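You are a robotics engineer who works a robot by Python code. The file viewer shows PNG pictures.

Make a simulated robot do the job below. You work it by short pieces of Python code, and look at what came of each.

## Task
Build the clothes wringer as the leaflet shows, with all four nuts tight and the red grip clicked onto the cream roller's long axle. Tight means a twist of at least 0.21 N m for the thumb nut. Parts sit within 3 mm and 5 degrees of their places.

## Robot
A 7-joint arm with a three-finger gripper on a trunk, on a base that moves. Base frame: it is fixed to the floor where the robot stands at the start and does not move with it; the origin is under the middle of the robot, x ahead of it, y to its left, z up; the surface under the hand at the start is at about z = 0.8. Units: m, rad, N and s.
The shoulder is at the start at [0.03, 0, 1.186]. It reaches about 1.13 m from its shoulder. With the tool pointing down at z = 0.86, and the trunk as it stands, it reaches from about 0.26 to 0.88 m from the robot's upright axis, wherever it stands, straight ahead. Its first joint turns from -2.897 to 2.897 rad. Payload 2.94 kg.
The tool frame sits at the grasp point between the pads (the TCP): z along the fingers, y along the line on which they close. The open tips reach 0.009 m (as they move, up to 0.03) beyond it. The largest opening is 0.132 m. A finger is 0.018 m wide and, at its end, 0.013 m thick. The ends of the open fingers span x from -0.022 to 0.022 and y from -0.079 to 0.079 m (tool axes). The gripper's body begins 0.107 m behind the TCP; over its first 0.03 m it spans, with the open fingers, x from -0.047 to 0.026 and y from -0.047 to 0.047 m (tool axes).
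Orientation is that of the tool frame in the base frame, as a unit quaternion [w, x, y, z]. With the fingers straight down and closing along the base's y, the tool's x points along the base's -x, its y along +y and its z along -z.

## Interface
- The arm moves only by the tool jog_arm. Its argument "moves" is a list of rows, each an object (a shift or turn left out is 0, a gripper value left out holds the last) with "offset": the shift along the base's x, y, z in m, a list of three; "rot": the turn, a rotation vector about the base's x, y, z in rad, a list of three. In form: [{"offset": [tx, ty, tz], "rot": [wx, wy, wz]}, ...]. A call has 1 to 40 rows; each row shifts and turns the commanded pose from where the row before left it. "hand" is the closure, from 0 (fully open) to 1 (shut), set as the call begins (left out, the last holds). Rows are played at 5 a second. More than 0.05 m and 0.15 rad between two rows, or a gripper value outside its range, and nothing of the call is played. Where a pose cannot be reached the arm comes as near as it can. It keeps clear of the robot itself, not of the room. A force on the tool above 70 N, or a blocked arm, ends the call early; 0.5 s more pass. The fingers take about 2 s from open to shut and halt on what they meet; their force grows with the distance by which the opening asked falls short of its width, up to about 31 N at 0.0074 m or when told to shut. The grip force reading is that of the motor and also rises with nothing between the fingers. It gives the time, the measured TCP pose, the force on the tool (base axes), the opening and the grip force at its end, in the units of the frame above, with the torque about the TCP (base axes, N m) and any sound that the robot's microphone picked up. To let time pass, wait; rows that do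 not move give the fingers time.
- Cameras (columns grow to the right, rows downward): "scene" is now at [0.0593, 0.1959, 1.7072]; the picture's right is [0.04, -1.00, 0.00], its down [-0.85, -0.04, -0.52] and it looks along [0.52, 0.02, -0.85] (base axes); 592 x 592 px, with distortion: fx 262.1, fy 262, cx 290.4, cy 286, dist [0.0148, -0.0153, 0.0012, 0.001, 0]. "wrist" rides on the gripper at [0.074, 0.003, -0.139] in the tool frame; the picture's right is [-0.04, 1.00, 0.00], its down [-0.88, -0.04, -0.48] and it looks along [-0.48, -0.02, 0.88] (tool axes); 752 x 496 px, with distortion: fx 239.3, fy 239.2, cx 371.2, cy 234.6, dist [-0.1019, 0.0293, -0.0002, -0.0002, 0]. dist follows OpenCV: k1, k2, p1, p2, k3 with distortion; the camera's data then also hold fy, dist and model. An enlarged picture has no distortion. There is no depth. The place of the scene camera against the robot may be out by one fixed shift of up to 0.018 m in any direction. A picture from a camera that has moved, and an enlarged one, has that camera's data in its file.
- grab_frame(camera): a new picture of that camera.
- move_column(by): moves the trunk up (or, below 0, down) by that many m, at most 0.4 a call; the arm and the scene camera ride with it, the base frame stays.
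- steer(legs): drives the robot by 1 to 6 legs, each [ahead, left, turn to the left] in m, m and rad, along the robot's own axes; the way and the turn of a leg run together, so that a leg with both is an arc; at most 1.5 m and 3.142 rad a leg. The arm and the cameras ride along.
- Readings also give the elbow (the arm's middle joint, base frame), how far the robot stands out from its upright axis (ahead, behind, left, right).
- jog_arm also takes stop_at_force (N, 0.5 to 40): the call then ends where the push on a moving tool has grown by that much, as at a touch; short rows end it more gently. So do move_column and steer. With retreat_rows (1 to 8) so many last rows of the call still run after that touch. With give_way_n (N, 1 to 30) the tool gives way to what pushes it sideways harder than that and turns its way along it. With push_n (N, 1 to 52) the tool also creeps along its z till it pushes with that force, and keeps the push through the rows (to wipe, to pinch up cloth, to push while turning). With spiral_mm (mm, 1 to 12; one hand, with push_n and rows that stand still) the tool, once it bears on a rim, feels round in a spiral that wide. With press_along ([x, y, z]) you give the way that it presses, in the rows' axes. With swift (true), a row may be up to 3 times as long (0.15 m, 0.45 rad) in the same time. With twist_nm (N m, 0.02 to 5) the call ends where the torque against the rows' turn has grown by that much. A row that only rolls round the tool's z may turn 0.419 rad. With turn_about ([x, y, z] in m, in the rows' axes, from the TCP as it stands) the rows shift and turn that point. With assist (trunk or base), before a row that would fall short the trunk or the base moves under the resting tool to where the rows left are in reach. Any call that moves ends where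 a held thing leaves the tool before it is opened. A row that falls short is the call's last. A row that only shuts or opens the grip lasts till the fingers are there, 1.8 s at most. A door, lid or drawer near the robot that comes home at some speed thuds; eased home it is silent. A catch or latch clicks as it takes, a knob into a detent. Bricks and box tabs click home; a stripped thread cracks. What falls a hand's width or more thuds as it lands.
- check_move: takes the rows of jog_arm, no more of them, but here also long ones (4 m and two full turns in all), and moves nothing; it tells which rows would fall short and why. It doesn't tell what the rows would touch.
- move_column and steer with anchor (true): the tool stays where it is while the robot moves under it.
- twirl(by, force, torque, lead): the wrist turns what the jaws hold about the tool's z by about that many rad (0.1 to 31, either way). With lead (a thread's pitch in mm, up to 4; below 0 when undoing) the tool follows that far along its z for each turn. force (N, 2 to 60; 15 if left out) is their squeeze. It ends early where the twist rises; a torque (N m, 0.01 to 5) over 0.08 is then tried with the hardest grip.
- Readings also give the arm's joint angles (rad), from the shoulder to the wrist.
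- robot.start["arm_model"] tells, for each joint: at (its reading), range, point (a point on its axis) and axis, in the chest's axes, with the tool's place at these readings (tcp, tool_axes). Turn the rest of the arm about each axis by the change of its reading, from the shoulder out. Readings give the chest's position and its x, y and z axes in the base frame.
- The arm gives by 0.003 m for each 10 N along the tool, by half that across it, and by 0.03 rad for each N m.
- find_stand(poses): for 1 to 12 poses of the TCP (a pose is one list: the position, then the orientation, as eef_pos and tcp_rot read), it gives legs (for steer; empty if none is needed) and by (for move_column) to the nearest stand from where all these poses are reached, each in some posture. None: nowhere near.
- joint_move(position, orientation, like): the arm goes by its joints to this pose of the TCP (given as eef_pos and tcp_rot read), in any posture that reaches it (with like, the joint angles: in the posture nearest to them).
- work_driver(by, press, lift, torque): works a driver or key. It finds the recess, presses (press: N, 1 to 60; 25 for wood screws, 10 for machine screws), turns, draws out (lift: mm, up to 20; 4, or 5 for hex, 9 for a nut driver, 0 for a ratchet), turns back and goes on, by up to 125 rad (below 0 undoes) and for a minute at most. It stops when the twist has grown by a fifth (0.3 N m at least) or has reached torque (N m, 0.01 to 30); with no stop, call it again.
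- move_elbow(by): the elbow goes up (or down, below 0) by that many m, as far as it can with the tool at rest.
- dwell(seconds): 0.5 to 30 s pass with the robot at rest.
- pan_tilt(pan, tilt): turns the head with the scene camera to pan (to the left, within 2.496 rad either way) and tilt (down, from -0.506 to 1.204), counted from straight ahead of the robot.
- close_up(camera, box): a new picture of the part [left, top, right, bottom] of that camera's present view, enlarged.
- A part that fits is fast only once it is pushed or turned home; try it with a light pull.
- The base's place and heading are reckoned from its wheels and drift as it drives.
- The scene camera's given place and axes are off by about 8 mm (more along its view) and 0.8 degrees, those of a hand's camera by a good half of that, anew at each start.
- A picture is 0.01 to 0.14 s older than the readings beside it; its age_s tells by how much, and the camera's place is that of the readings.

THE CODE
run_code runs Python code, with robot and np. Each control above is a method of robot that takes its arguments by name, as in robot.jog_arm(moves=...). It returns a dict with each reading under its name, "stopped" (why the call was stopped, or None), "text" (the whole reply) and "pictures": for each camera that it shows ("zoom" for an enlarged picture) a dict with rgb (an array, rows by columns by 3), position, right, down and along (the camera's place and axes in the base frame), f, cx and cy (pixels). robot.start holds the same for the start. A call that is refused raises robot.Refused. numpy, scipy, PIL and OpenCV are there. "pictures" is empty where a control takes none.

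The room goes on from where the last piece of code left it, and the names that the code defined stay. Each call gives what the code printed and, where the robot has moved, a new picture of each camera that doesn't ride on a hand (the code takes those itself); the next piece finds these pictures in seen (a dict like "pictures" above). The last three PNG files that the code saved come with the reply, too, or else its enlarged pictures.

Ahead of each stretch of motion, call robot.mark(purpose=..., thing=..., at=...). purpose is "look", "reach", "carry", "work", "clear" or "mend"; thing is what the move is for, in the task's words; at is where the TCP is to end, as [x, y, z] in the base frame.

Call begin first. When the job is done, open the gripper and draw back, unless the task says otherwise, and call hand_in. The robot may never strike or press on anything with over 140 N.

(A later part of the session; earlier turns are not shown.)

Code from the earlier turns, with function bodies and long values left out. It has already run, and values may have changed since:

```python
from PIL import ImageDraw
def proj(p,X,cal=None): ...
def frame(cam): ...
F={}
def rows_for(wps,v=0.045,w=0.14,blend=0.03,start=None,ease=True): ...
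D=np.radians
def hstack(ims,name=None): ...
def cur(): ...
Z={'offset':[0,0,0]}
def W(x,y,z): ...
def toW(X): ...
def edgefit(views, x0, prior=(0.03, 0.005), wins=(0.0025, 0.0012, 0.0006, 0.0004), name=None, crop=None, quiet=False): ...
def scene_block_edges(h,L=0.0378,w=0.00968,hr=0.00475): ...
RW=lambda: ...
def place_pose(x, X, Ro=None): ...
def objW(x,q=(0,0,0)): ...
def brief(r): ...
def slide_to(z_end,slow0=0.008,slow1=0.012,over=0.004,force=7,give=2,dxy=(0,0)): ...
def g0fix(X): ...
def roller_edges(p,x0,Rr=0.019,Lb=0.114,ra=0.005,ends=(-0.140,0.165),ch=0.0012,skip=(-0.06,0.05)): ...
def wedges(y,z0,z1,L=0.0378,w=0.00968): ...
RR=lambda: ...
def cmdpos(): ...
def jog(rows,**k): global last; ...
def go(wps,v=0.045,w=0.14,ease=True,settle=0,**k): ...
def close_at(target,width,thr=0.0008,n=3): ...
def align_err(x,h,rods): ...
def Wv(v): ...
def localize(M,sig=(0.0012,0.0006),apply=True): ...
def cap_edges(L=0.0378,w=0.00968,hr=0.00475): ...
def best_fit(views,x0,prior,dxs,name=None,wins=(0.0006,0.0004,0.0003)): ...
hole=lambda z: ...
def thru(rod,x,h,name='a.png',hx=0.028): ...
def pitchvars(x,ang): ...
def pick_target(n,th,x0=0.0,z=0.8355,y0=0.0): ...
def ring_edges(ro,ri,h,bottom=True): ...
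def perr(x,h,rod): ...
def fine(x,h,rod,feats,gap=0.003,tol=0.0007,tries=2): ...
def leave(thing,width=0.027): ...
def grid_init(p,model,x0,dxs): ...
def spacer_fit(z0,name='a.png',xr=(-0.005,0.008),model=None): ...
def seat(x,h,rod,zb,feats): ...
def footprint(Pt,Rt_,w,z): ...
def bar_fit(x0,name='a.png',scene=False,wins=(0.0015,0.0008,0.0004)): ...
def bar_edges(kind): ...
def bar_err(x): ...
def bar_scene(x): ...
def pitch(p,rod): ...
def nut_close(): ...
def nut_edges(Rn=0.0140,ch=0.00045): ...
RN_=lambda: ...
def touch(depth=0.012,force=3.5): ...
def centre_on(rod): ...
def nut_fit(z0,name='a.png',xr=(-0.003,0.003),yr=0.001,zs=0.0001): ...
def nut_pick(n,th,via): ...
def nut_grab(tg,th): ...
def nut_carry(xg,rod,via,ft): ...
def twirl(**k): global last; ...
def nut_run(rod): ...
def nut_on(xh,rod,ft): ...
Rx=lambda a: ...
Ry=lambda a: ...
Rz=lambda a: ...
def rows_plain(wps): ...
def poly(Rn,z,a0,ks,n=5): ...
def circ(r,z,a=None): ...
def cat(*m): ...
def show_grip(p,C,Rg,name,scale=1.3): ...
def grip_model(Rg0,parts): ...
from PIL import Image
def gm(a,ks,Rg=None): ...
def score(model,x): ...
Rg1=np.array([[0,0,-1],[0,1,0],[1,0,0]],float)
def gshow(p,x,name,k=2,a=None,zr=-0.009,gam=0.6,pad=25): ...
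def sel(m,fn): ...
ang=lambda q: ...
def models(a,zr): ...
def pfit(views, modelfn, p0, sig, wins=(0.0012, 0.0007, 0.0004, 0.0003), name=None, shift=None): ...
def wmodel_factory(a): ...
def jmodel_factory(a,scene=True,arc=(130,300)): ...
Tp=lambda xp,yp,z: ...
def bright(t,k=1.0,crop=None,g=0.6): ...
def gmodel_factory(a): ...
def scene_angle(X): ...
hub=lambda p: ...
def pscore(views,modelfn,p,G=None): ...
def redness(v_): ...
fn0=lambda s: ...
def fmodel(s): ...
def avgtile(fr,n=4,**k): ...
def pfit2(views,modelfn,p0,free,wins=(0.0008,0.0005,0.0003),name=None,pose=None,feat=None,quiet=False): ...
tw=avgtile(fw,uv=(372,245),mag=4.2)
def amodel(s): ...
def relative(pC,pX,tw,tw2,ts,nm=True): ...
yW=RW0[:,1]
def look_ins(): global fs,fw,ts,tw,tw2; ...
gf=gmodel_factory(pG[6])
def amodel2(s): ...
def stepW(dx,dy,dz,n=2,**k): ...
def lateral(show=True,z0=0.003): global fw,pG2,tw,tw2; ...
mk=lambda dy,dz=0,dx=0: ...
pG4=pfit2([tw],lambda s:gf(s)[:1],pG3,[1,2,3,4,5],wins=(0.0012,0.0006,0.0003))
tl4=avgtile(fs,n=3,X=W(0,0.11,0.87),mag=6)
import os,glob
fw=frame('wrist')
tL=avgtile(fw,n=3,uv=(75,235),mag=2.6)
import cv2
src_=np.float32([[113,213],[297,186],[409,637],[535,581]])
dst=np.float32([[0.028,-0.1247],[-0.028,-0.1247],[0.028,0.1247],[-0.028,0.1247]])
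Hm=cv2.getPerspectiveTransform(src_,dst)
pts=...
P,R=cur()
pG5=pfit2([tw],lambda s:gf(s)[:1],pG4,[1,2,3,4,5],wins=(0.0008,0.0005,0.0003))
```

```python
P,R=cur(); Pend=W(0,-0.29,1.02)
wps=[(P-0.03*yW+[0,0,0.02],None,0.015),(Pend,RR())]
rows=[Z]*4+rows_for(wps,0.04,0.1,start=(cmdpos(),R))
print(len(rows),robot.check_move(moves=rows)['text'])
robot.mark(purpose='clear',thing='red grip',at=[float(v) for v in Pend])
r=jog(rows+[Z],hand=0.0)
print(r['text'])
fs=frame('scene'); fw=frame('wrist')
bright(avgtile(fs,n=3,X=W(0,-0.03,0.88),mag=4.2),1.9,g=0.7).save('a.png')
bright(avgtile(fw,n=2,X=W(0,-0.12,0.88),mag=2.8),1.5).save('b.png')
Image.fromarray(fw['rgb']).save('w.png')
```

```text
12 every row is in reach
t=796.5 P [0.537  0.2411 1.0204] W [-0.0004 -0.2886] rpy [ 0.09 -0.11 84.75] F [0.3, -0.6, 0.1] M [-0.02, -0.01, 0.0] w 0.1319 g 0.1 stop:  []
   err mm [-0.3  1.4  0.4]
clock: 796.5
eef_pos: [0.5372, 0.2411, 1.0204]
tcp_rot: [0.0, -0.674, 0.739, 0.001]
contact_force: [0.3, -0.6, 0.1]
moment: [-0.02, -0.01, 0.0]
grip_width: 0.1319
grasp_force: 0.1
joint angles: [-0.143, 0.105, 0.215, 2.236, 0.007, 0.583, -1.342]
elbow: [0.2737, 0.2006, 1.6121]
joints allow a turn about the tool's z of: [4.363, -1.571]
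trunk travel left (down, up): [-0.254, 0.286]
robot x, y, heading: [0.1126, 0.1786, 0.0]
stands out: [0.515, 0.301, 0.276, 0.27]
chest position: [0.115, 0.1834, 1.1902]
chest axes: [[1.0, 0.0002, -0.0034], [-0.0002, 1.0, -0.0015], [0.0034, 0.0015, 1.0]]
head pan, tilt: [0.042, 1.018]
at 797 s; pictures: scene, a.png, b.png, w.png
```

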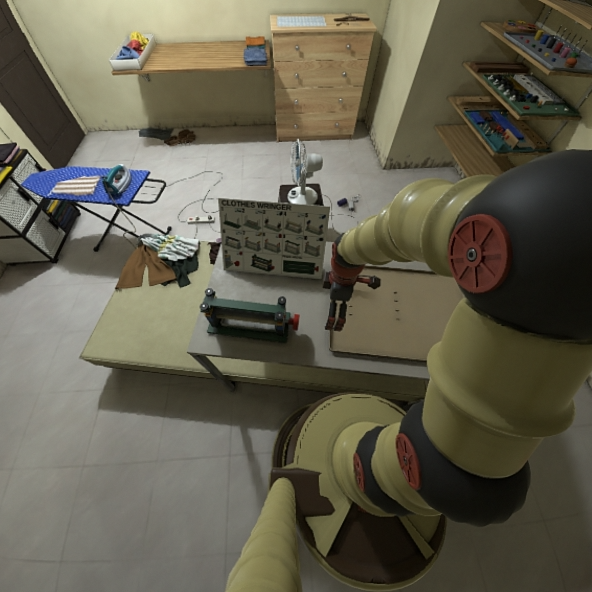

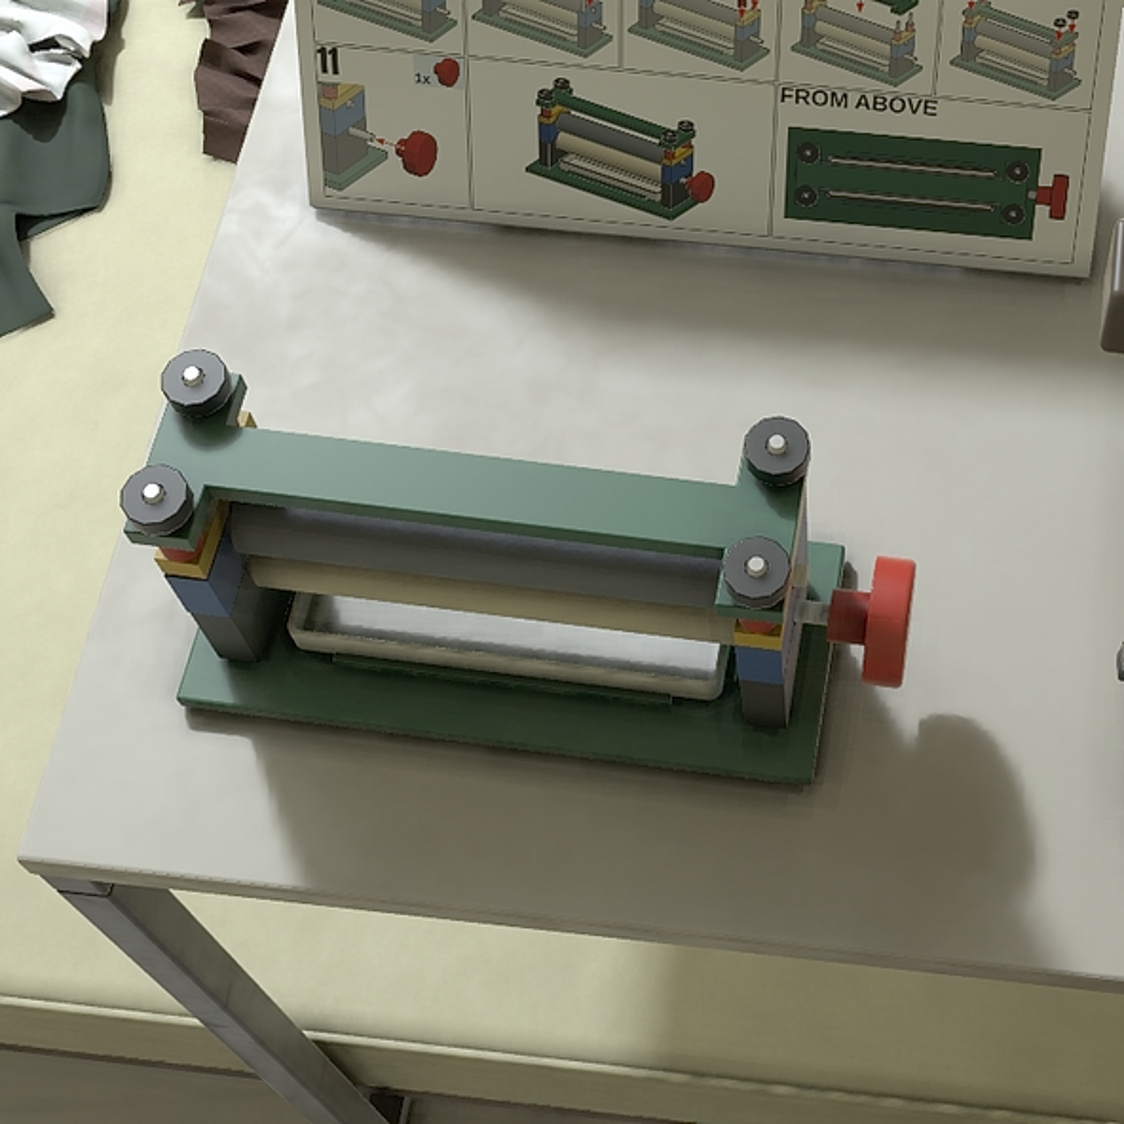

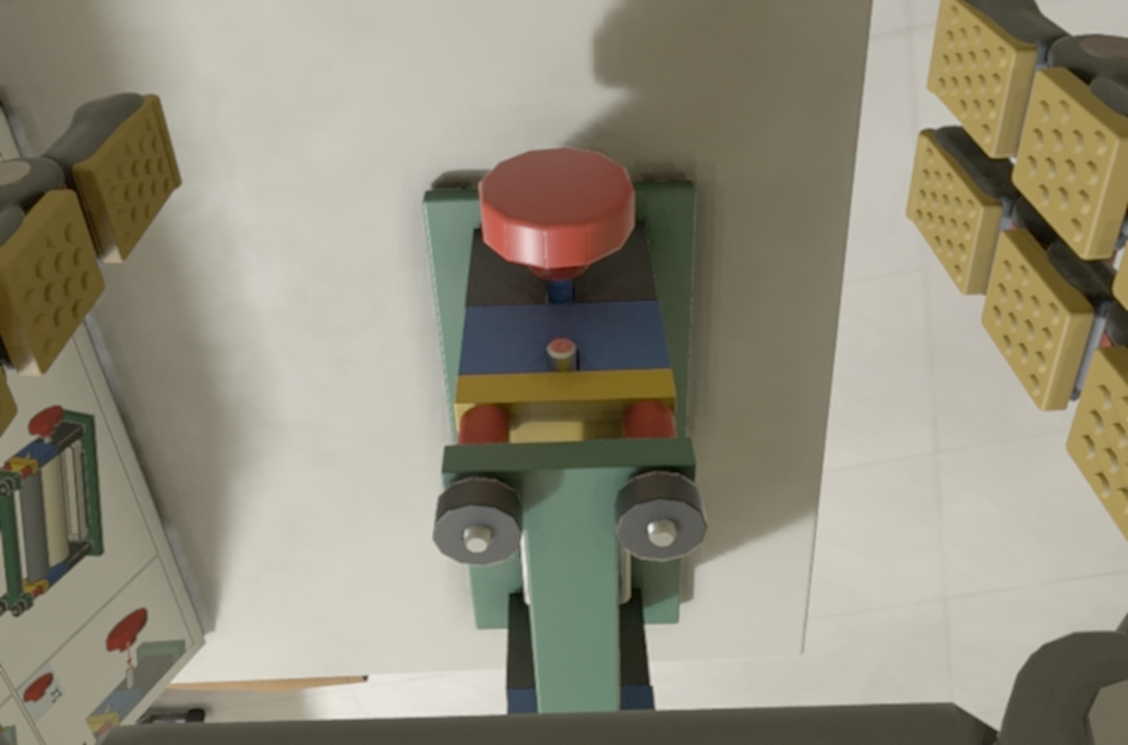

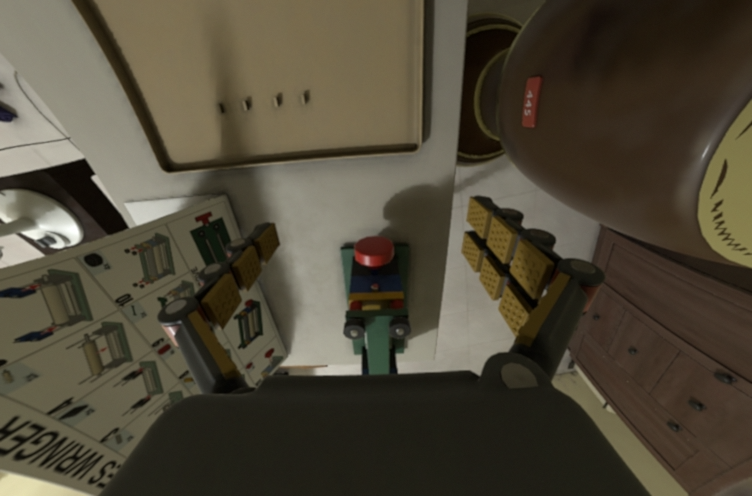

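```python
r=robot.dwell(seconds=2.0); print([l for l in r['text'].split('\n') if 'heard' in l])
fs=frame('scene'); ts=avgtile(fs,n=3,X=W(0,-0.14,0.88),mag=6)
Rw=RR()@Rg1
q,_=cat(circ(0.012,0.0),circ(0.012,-0.0185),circ(0.029,-0.0185,D(np.arange(0,360,8))),circ(0.029,-0.036,D(np.arange(0,360,8))))
X=W(0,-0.1497,0.859)+q@Rw.T
u=np.r_[proj(ts,X),proj(ts,np.array([F['RN'],F['RF']]))]
l,tp,k=215,165,3.6; im=bright(ts,k,(l,tp,l+230,tp+240)); d=ImageDraw.Draw(im)
for cc in (u-[l,tp]+0.5)*k-0.5: d.ellipse([cc[0]-1.2,cc[1]-1.2,cc[0]+1.2,cc[1]+1.2],fill=(0,255,0))
im.save('a.png')
tl5=avgtile(fs,n=3,X=W(0,0.11,0.87),mag=6)
hstack([bright(t_,3.2,(190,200,340,390)) for t_ in(tl4,tl5)],'c.png')
```

```text
[]
at 799 s; pictures: scene, a.png, c.png
```

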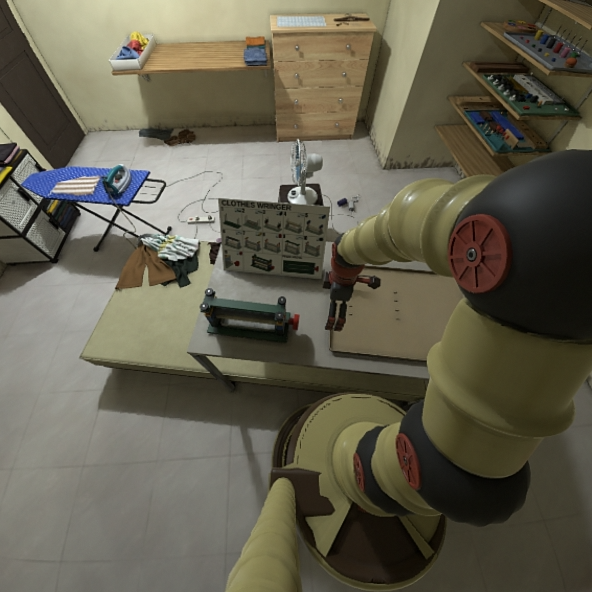

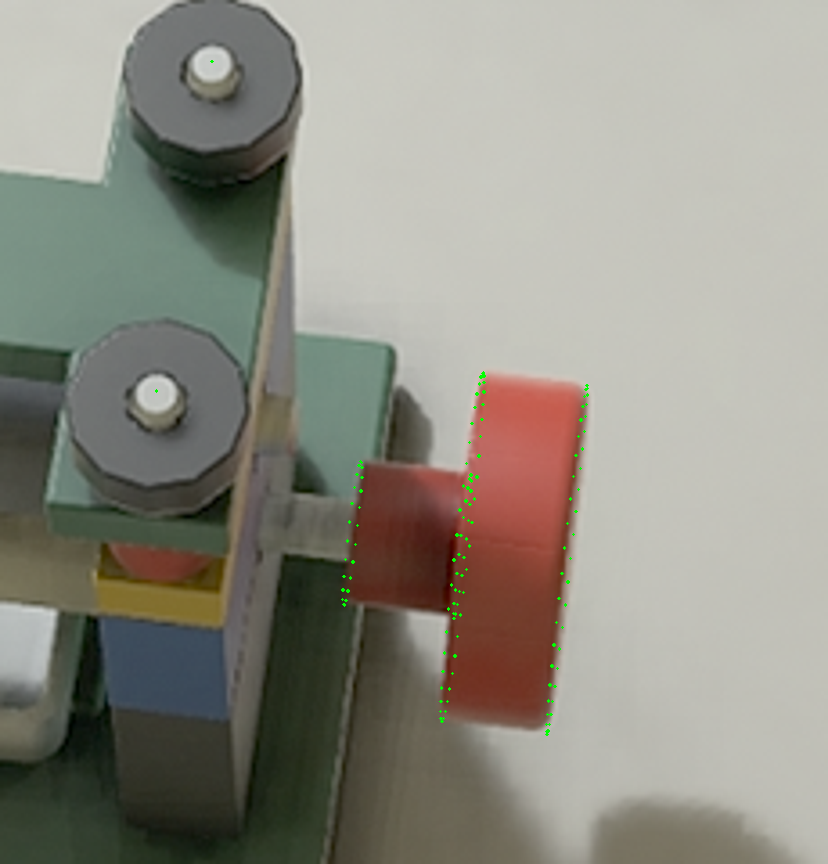

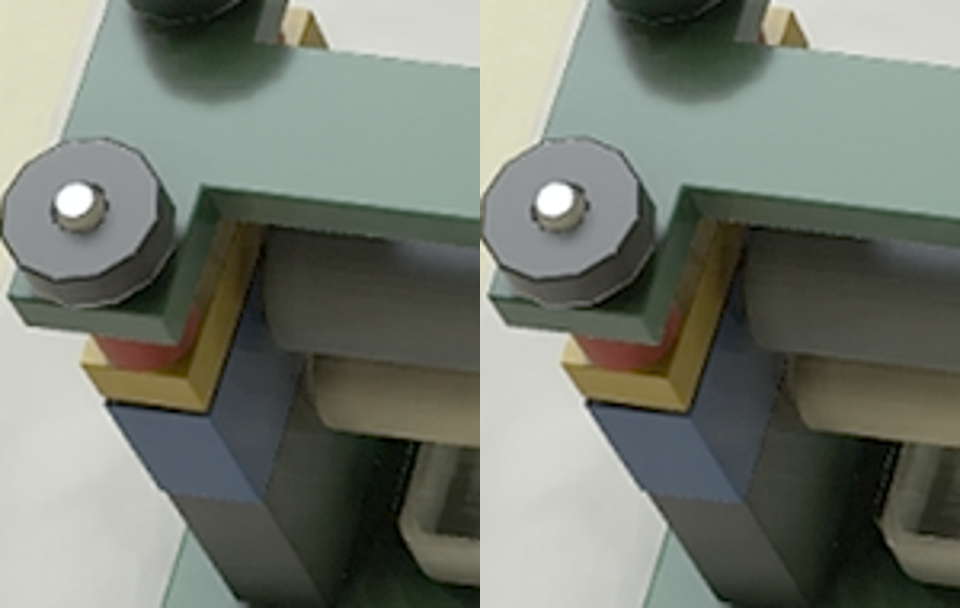

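Request:
hand_in()

```text
Handed in.
```

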